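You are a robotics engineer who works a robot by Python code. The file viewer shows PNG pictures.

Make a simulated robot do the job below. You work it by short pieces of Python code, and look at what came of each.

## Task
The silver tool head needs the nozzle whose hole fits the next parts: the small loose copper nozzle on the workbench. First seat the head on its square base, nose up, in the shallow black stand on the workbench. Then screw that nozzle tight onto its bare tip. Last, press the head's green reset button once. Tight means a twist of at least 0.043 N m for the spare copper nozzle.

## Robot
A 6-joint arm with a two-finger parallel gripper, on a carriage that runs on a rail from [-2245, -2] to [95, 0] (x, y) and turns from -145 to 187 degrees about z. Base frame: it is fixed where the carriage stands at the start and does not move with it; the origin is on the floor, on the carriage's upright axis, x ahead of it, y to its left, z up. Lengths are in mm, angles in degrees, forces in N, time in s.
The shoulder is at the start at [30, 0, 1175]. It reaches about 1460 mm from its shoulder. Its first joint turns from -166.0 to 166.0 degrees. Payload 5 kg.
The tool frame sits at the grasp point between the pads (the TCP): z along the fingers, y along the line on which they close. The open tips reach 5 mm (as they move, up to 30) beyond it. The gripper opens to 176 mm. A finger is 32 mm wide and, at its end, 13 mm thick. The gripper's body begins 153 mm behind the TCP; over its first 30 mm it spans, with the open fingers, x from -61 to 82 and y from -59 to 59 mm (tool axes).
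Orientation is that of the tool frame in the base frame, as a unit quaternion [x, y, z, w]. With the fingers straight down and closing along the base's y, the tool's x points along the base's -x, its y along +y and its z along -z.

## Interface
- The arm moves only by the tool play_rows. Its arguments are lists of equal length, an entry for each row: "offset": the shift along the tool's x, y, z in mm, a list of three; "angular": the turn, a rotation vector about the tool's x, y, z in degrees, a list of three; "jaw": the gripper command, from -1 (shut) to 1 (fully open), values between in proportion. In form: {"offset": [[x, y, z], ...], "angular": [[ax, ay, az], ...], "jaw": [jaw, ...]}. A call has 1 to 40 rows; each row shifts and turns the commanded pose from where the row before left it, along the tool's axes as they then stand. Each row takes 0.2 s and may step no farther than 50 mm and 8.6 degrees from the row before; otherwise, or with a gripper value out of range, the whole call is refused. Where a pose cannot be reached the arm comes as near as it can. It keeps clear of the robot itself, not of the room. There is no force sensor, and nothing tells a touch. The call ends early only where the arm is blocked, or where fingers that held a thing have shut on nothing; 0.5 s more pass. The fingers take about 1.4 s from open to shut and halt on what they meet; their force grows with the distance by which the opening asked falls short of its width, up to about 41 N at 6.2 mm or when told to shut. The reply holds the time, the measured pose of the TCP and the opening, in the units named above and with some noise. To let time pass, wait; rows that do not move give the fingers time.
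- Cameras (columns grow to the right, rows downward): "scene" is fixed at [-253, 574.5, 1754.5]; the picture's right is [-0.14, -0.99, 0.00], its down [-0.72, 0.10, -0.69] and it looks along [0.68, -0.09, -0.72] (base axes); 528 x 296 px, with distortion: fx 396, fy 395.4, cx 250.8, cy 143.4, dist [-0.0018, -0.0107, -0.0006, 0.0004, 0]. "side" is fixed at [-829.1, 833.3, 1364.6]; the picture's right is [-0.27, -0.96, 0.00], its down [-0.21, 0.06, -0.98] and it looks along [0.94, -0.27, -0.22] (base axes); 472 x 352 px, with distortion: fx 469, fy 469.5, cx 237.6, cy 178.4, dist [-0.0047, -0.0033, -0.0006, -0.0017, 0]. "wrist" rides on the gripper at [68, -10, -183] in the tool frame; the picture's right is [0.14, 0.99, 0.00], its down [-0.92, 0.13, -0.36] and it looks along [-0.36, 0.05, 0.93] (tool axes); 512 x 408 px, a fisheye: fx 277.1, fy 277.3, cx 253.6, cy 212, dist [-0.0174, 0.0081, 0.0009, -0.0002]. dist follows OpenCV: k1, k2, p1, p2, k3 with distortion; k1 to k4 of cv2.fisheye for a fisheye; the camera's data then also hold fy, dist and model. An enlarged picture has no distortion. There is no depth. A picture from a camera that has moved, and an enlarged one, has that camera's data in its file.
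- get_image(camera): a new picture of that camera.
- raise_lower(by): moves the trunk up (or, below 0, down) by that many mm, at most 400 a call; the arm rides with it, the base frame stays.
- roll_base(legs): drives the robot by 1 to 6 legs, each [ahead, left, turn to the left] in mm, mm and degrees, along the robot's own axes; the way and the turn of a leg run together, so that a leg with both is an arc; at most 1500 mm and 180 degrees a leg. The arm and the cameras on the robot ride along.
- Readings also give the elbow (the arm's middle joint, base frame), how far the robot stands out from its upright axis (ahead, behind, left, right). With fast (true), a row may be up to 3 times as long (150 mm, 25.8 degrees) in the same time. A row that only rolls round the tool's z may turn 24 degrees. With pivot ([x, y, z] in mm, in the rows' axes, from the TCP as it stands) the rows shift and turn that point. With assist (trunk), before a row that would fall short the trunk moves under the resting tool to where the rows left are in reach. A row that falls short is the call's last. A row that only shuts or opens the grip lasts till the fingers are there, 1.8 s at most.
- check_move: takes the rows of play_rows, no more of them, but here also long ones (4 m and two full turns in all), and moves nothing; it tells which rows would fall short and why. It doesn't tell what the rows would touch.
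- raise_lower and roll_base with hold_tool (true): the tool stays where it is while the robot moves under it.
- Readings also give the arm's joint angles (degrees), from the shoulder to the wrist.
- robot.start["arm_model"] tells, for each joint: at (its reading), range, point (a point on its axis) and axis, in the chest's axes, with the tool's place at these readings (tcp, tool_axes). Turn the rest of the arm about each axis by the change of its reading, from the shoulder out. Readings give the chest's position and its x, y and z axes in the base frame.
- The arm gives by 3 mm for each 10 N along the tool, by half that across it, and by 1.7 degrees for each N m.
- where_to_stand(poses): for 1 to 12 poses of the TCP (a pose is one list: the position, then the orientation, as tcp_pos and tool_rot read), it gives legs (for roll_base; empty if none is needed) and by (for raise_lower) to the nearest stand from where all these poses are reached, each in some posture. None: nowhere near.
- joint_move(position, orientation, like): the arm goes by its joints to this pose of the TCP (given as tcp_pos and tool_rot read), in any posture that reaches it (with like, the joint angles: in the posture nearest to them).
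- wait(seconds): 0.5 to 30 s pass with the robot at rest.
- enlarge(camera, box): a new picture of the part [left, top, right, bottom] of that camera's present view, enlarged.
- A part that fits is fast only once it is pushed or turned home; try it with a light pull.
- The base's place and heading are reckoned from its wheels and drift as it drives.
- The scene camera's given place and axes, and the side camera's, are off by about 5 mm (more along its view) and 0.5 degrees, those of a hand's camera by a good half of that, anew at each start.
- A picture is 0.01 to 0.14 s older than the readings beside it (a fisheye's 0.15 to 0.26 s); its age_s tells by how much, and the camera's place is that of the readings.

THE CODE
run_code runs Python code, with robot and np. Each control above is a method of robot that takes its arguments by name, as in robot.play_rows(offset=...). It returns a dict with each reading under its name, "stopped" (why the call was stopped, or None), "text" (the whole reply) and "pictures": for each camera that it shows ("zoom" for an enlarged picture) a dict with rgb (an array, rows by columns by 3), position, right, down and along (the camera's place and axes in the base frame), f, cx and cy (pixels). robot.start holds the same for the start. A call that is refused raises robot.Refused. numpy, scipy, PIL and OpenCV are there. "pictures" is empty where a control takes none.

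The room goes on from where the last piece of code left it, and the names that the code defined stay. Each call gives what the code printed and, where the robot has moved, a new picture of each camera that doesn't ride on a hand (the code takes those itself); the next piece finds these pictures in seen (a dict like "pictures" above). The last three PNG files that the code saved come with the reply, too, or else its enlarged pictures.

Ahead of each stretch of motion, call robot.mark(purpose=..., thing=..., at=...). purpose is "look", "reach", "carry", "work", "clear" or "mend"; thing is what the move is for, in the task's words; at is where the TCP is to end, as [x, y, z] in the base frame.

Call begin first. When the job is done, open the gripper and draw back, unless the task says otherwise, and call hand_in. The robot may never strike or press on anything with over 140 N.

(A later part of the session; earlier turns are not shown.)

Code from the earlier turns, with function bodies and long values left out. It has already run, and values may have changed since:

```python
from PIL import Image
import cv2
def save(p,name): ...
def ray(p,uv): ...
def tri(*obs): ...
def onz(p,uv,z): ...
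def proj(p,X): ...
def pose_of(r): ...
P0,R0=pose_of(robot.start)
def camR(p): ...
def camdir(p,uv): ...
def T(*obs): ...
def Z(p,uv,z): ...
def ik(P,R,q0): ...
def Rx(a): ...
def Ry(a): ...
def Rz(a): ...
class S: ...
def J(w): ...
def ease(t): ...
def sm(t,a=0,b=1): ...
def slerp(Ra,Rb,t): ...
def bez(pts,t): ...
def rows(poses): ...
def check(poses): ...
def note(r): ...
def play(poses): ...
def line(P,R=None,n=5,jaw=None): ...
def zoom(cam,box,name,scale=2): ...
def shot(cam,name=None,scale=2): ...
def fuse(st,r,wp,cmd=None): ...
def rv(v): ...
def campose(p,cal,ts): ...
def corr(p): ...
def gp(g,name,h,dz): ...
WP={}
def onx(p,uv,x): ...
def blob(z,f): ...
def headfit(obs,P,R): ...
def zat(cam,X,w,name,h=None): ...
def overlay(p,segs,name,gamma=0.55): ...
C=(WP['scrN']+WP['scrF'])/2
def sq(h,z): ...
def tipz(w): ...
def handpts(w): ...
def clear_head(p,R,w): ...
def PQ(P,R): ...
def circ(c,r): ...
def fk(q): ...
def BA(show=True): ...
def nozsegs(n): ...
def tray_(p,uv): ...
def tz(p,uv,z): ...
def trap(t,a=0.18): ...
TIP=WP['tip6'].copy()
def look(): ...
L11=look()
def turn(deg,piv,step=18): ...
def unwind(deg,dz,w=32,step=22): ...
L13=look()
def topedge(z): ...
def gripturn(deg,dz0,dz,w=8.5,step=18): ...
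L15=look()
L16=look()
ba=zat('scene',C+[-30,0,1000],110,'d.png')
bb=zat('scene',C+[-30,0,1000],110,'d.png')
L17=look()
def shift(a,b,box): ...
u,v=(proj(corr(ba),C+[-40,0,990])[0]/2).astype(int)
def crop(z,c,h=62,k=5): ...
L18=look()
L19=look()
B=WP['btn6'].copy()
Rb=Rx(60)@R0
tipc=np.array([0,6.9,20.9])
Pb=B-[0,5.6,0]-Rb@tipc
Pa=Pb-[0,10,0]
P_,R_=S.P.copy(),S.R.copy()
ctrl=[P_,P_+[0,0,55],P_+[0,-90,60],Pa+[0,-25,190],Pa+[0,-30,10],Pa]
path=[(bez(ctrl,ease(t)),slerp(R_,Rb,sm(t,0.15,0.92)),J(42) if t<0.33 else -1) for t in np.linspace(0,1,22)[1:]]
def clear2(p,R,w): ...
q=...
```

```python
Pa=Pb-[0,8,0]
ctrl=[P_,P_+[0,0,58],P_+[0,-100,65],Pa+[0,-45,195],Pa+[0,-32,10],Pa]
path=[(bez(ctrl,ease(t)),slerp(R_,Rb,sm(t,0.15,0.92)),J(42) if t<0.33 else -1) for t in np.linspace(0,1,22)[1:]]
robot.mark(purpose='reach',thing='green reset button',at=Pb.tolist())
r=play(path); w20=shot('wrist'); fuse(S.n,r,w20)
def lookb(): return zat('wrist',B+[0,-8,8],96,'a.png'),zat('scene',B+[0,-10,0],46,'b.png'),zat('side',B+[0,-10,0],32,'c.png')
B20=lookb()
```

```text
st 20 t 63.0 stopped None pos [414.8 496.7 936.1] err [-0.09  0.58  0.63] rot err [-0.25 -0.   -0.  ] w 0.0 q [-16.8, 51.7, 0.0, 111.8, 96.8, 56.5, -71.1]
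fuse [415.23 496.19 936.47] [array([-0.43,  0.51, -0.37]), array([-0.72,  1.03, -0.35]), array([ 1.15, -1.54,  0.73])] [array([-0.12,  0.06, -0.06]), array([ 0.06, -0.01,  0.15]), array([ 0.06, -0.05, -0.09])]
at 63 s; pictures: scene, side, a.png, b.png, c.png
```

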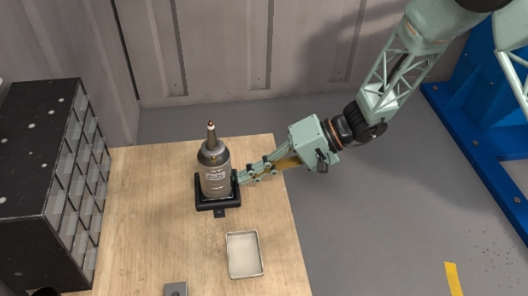

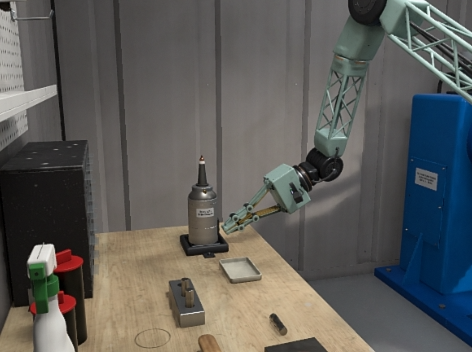

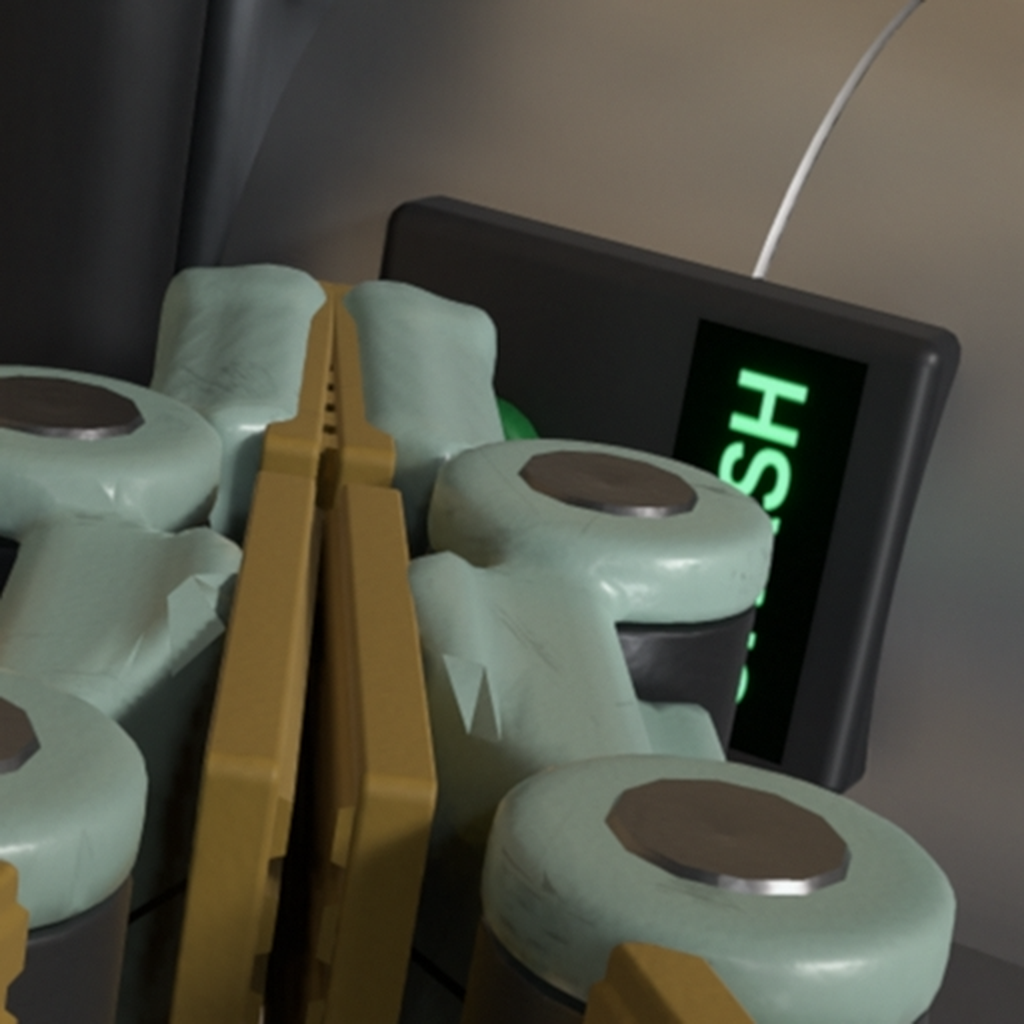

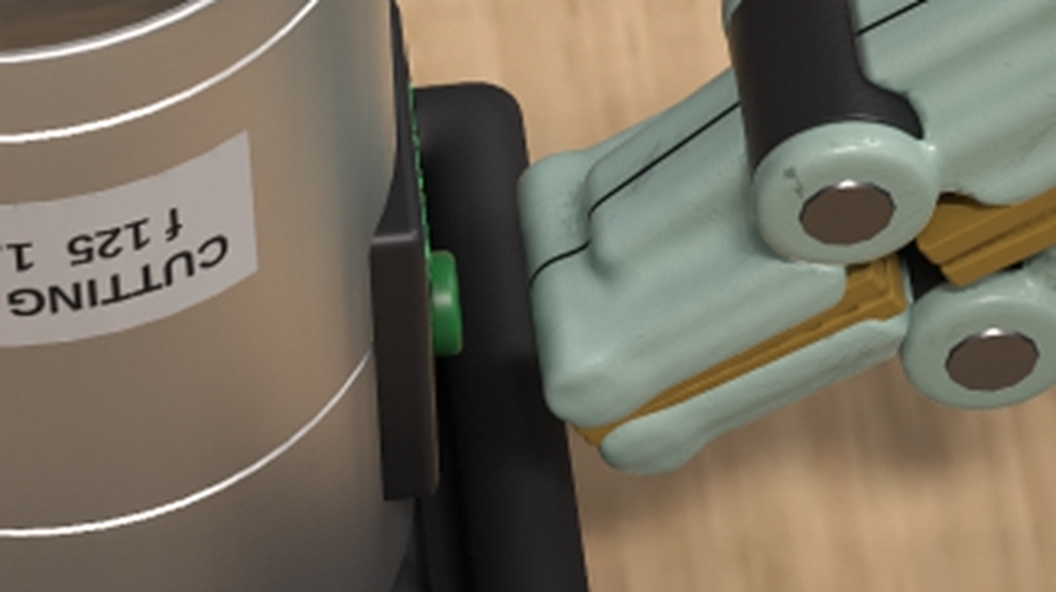

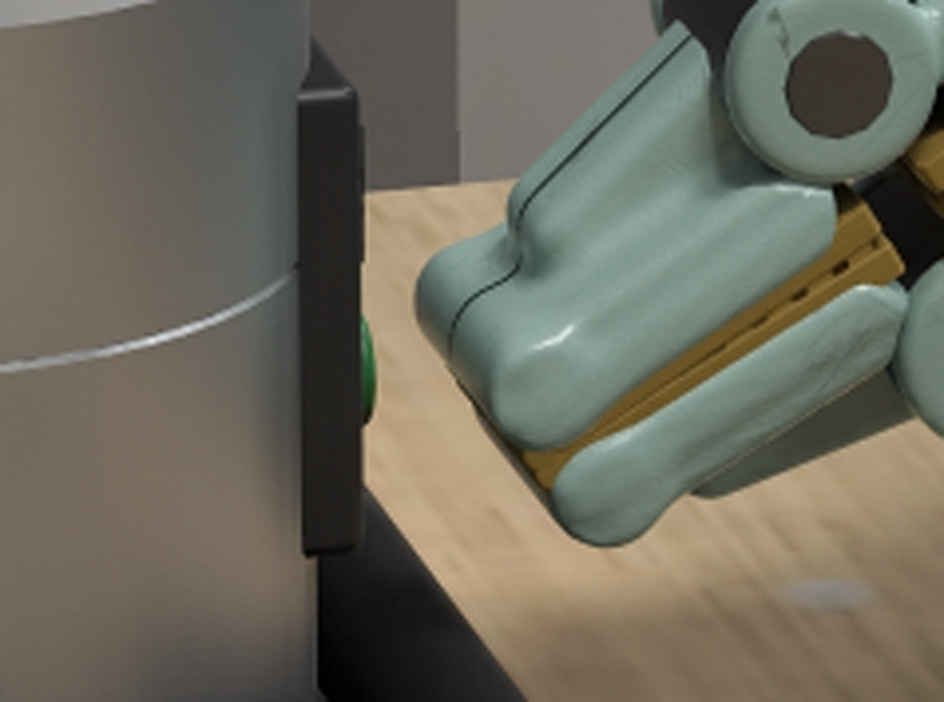

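```python
f=T((B20[1],(532,295)),(B20[2],(451,350))); b=T((B20[1],(459,303)),(B20[2],(362,368))); print(f,b,onx(B20[1],(532,295),415),onx(B20[1],(459,303),415))
Pp=S.P+[0,12.4,-1.0]
robot.mark(purpose='work',thing='green reset button',at=Pp.tolist())
r=play(line(Pp,n=5)); w21=shot('wrist'); fuse(S.n,r,w21)
B21=lookb()
print('head shift px',shift(B20[1],B21[1],(5,80,130,170)))
```

```text
(array([414.15, 522.16, 931.74]), [0.1, 0.1]) (array([415.29, 530.77, 930.31]), [0.2, 0.2]) [415.   522.05 930.67] [415.   530.61 930.56]
st 21 t 64.3 stopped None pos [414.9 506.  936.8] err [ 0.01 -2.52  2.33] rot err [-0.25 -0.   -0.  ] w 0.0 q [-17.7, 51.9, 0.0, 111.4, 97.4, 56.2, -70.7]
fuse [414.9  506.65 936.13] [array([-0.  , -0.65,  0.67]), array([-0.18,  1.25, -0.18]), array([ 0.18, -0.6 , -0.49])] [array([-0.09, -0.02, -0.02]), array([ 0.06, -0.01,  0.03]), array([ 0.03,  0.03, -0.01])]
head shift px [-0.03 -0.03]
at 64 s; pictures: scene, side, a.png, b.png, c.png
```

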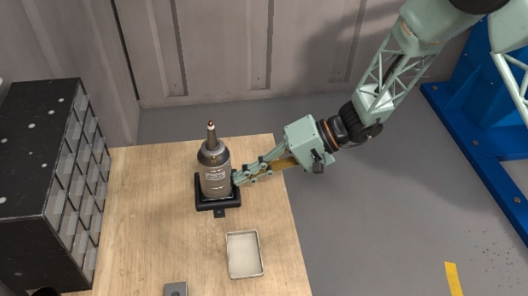

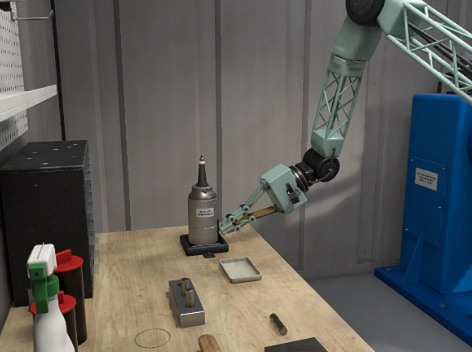

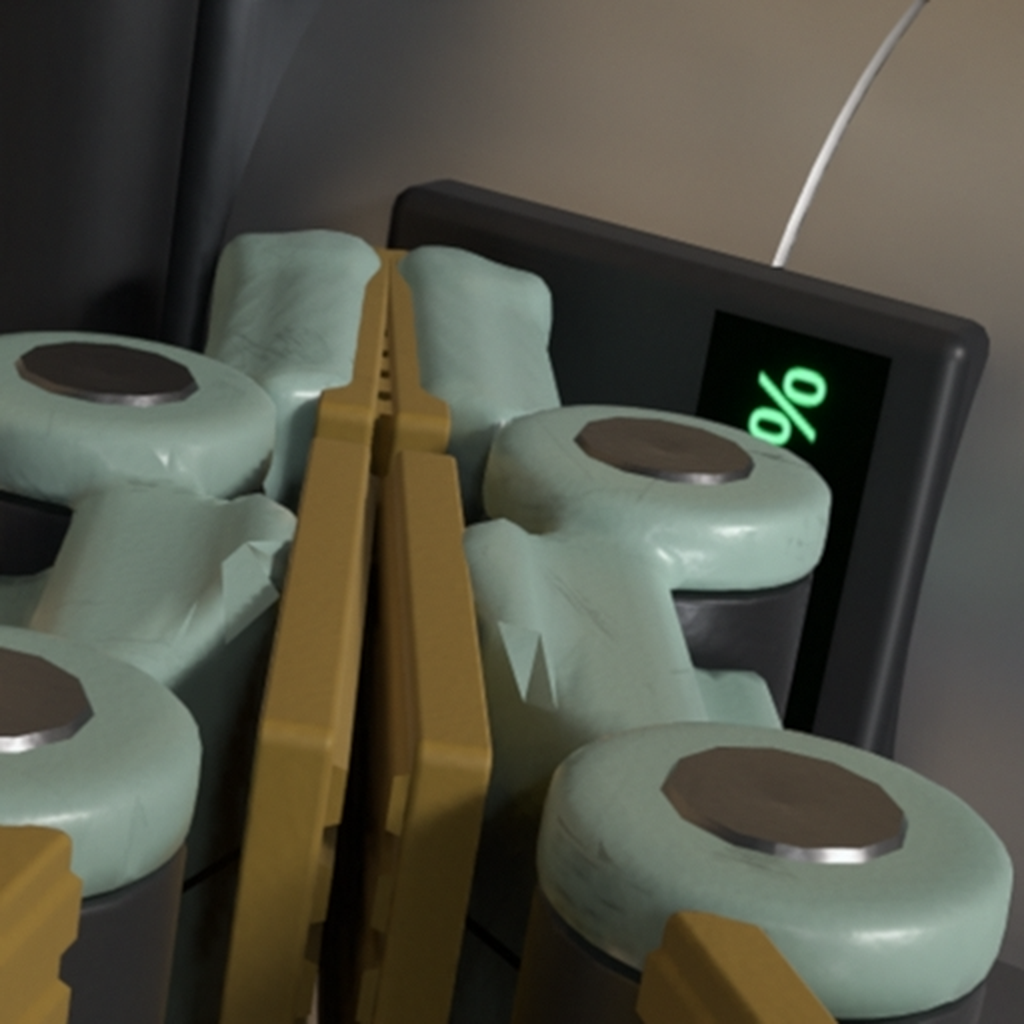

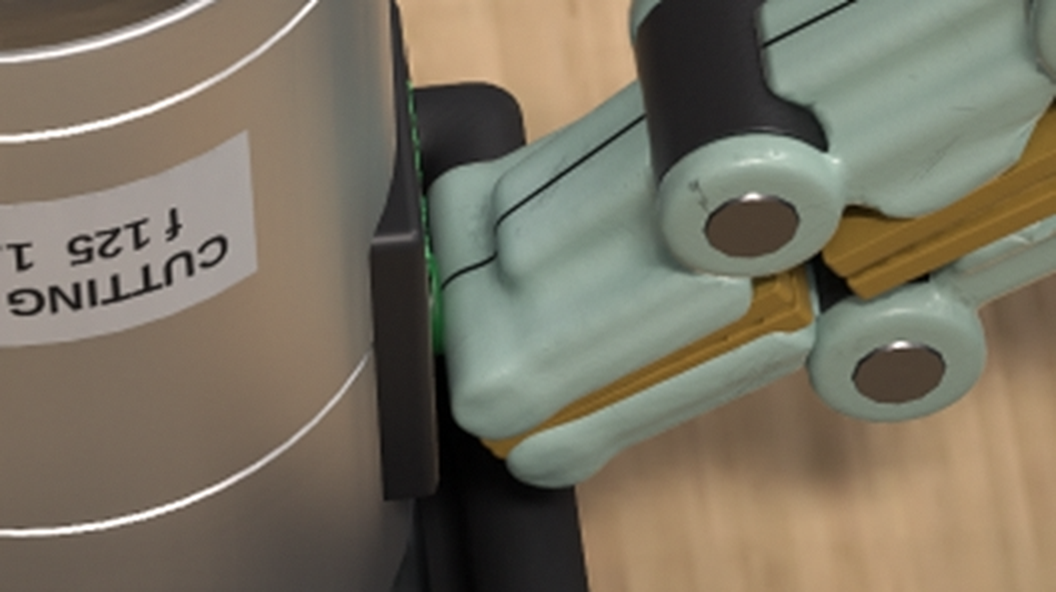

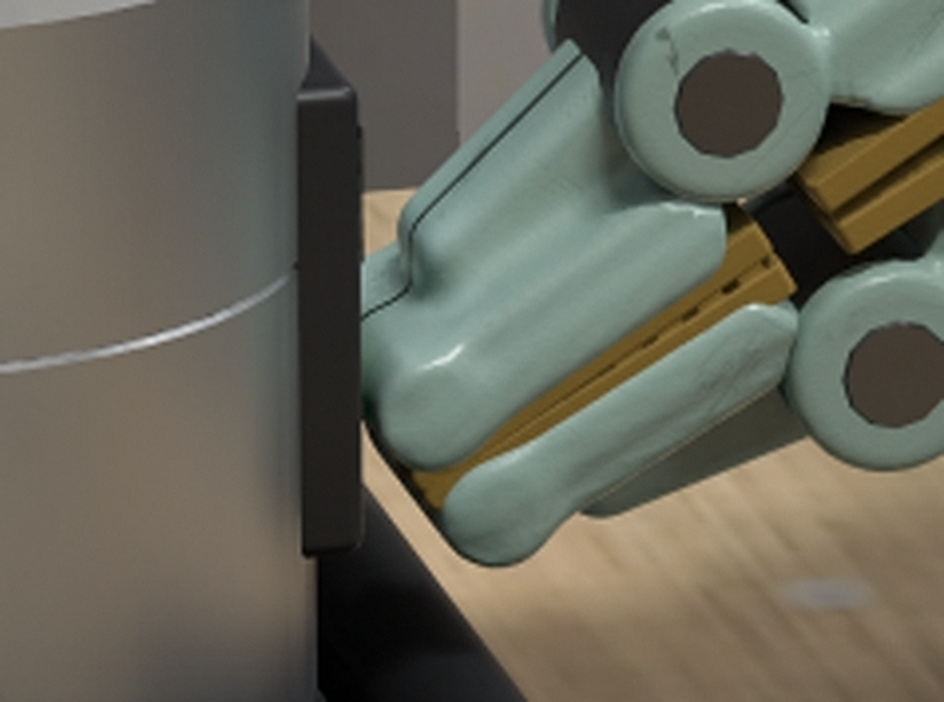

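```python
P_,R_=S.P.copy(),S.R.copy(); Pe=np.array([415,395,1075.]); Re=Rx(50)@R0
ctrl=[P_,P_+[0,-55,18],Pe+[0,20,-60],Pe]
path=[(bez(ctrl,ease(t)),slerp(R_,Re,sm(t,0.2,1)),-1+2*sm(t,0.3,0.9)) for t in np.linspace(0,1,13)[1:]]
print([clear2(p,R,(j+1)*88) for p,R,j in path])
c=robot.check_move(**rows(path))['text']; print(c)
if c.startswith('every'):
    robot.mark(purpose='clear',thing='green reset button',at=Pe.tolist())
    r=play(path); w22=shot('wrist','a.png'); fuse(S.n,r,w22)
    e1=zat('wrist',B+[0,0,10],90,'b.png')
    e2=zat('side',TIP+[0,0,14],26,'c.png'); print(topedge(e2))
```

```text
[(0.0, 906), (5.0, 909), (17.2, 916), (31.7, 926), (42.9, 933), (55.0, 939), (59.7, 947), (74.8, 957), (94.0, 968), (101.2, 981), (104.6, 990), (105.7, 994)]
every row is in reach
st 22 t 67.2 stopped None pos [ 414.9  395.1 1075.7] err [-0.1  0.1  0.7] rot err [-0.1   0.11  0.3 ] w 176.2 q [-11.5, 36.2, 0.0, 113.1, 75.0, 51.0, -49.8]
fuse [ 414.6   395.38 1076.42] [array([ 0.3 , -0.28, -0.72]), array([-1.06,  1.54,  0.36]), array([ 0.76, -1.26,  0.36])] [array([-0.03, -0.  ,  0.02]), array([ 0.05,  0.06, -0.01]), array([-0.01, -0.06, -0.01])]
1145.56
at 67 s; pictures: scene, side, a.png, b.png, c.png
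```

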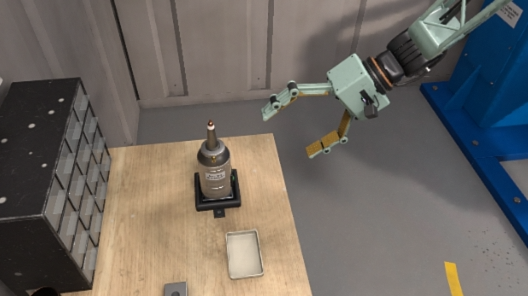

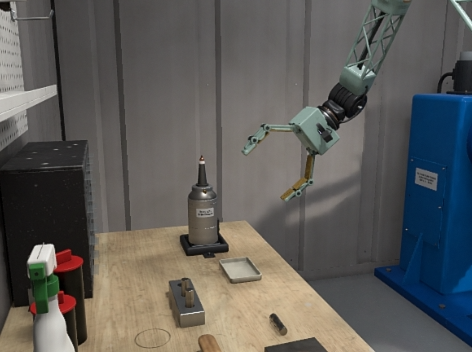

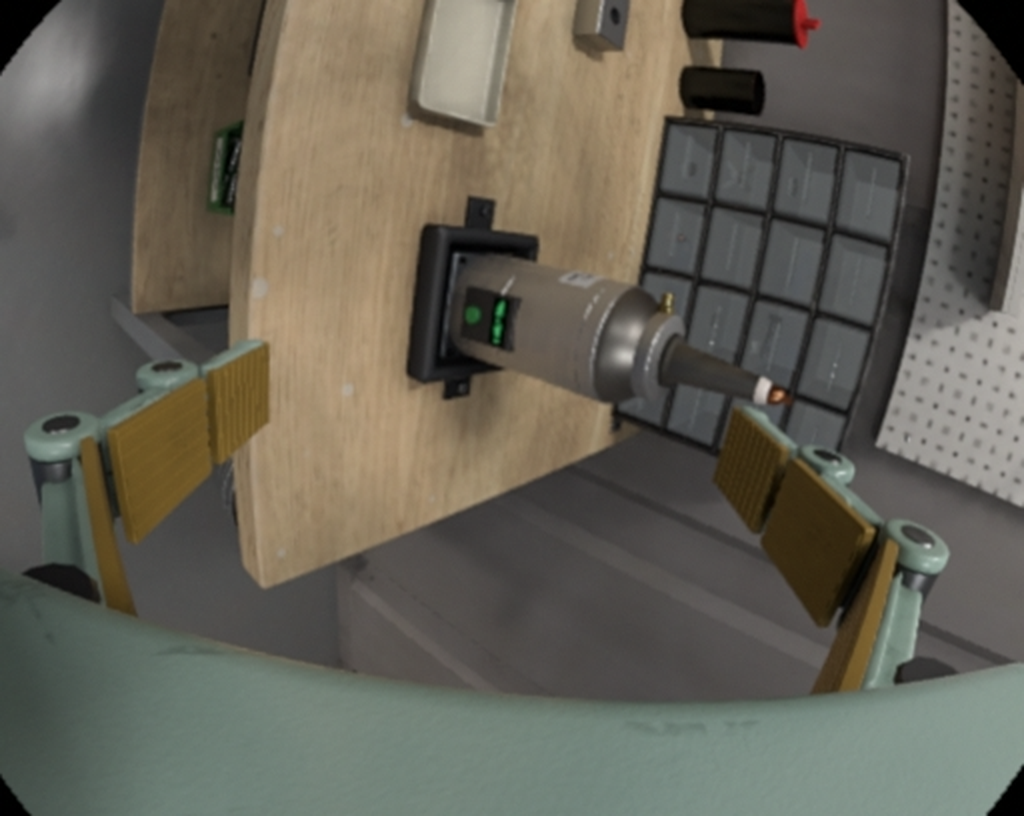

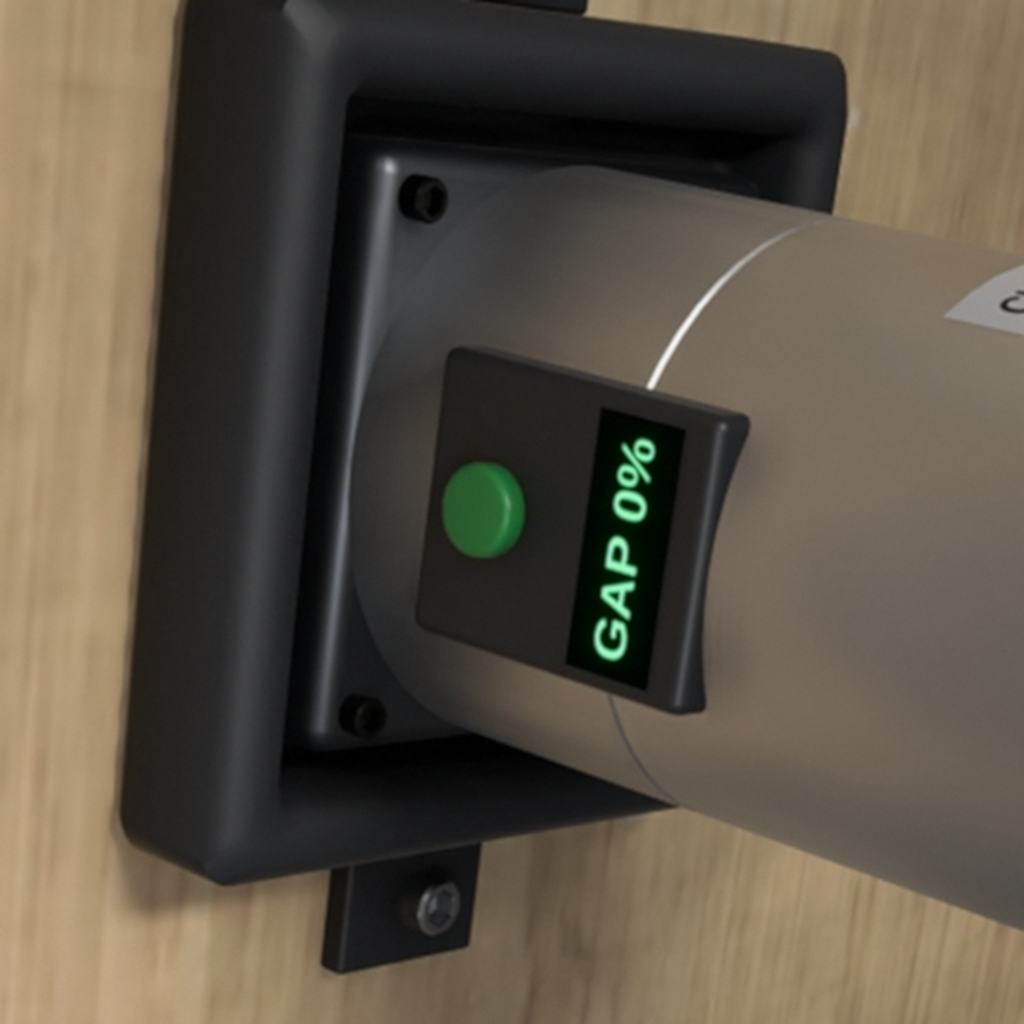

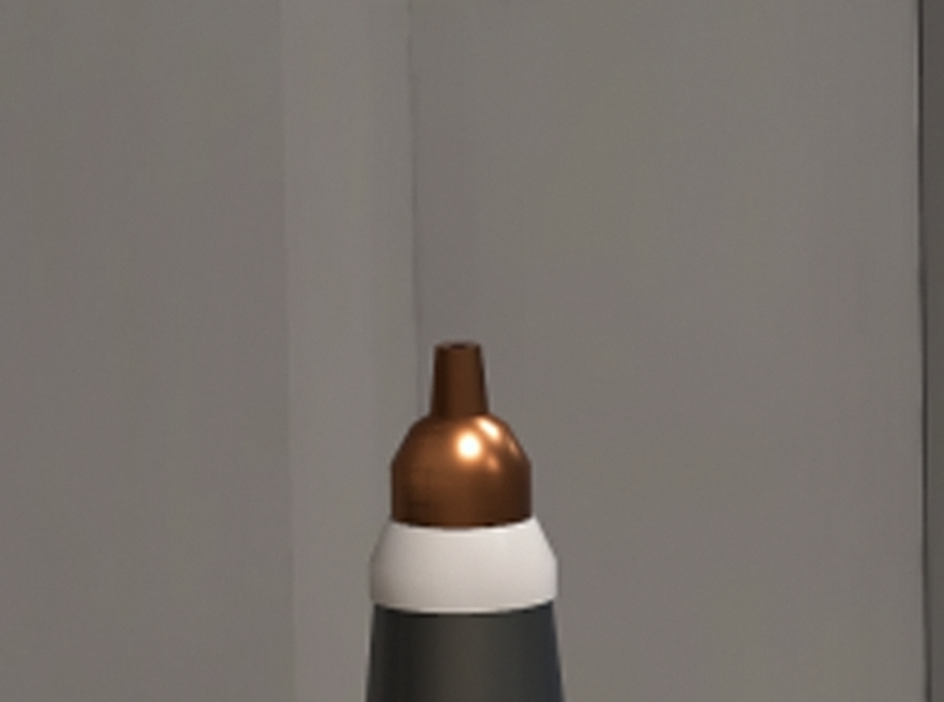

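Request:
hand_in()

```text
Handed in.
```

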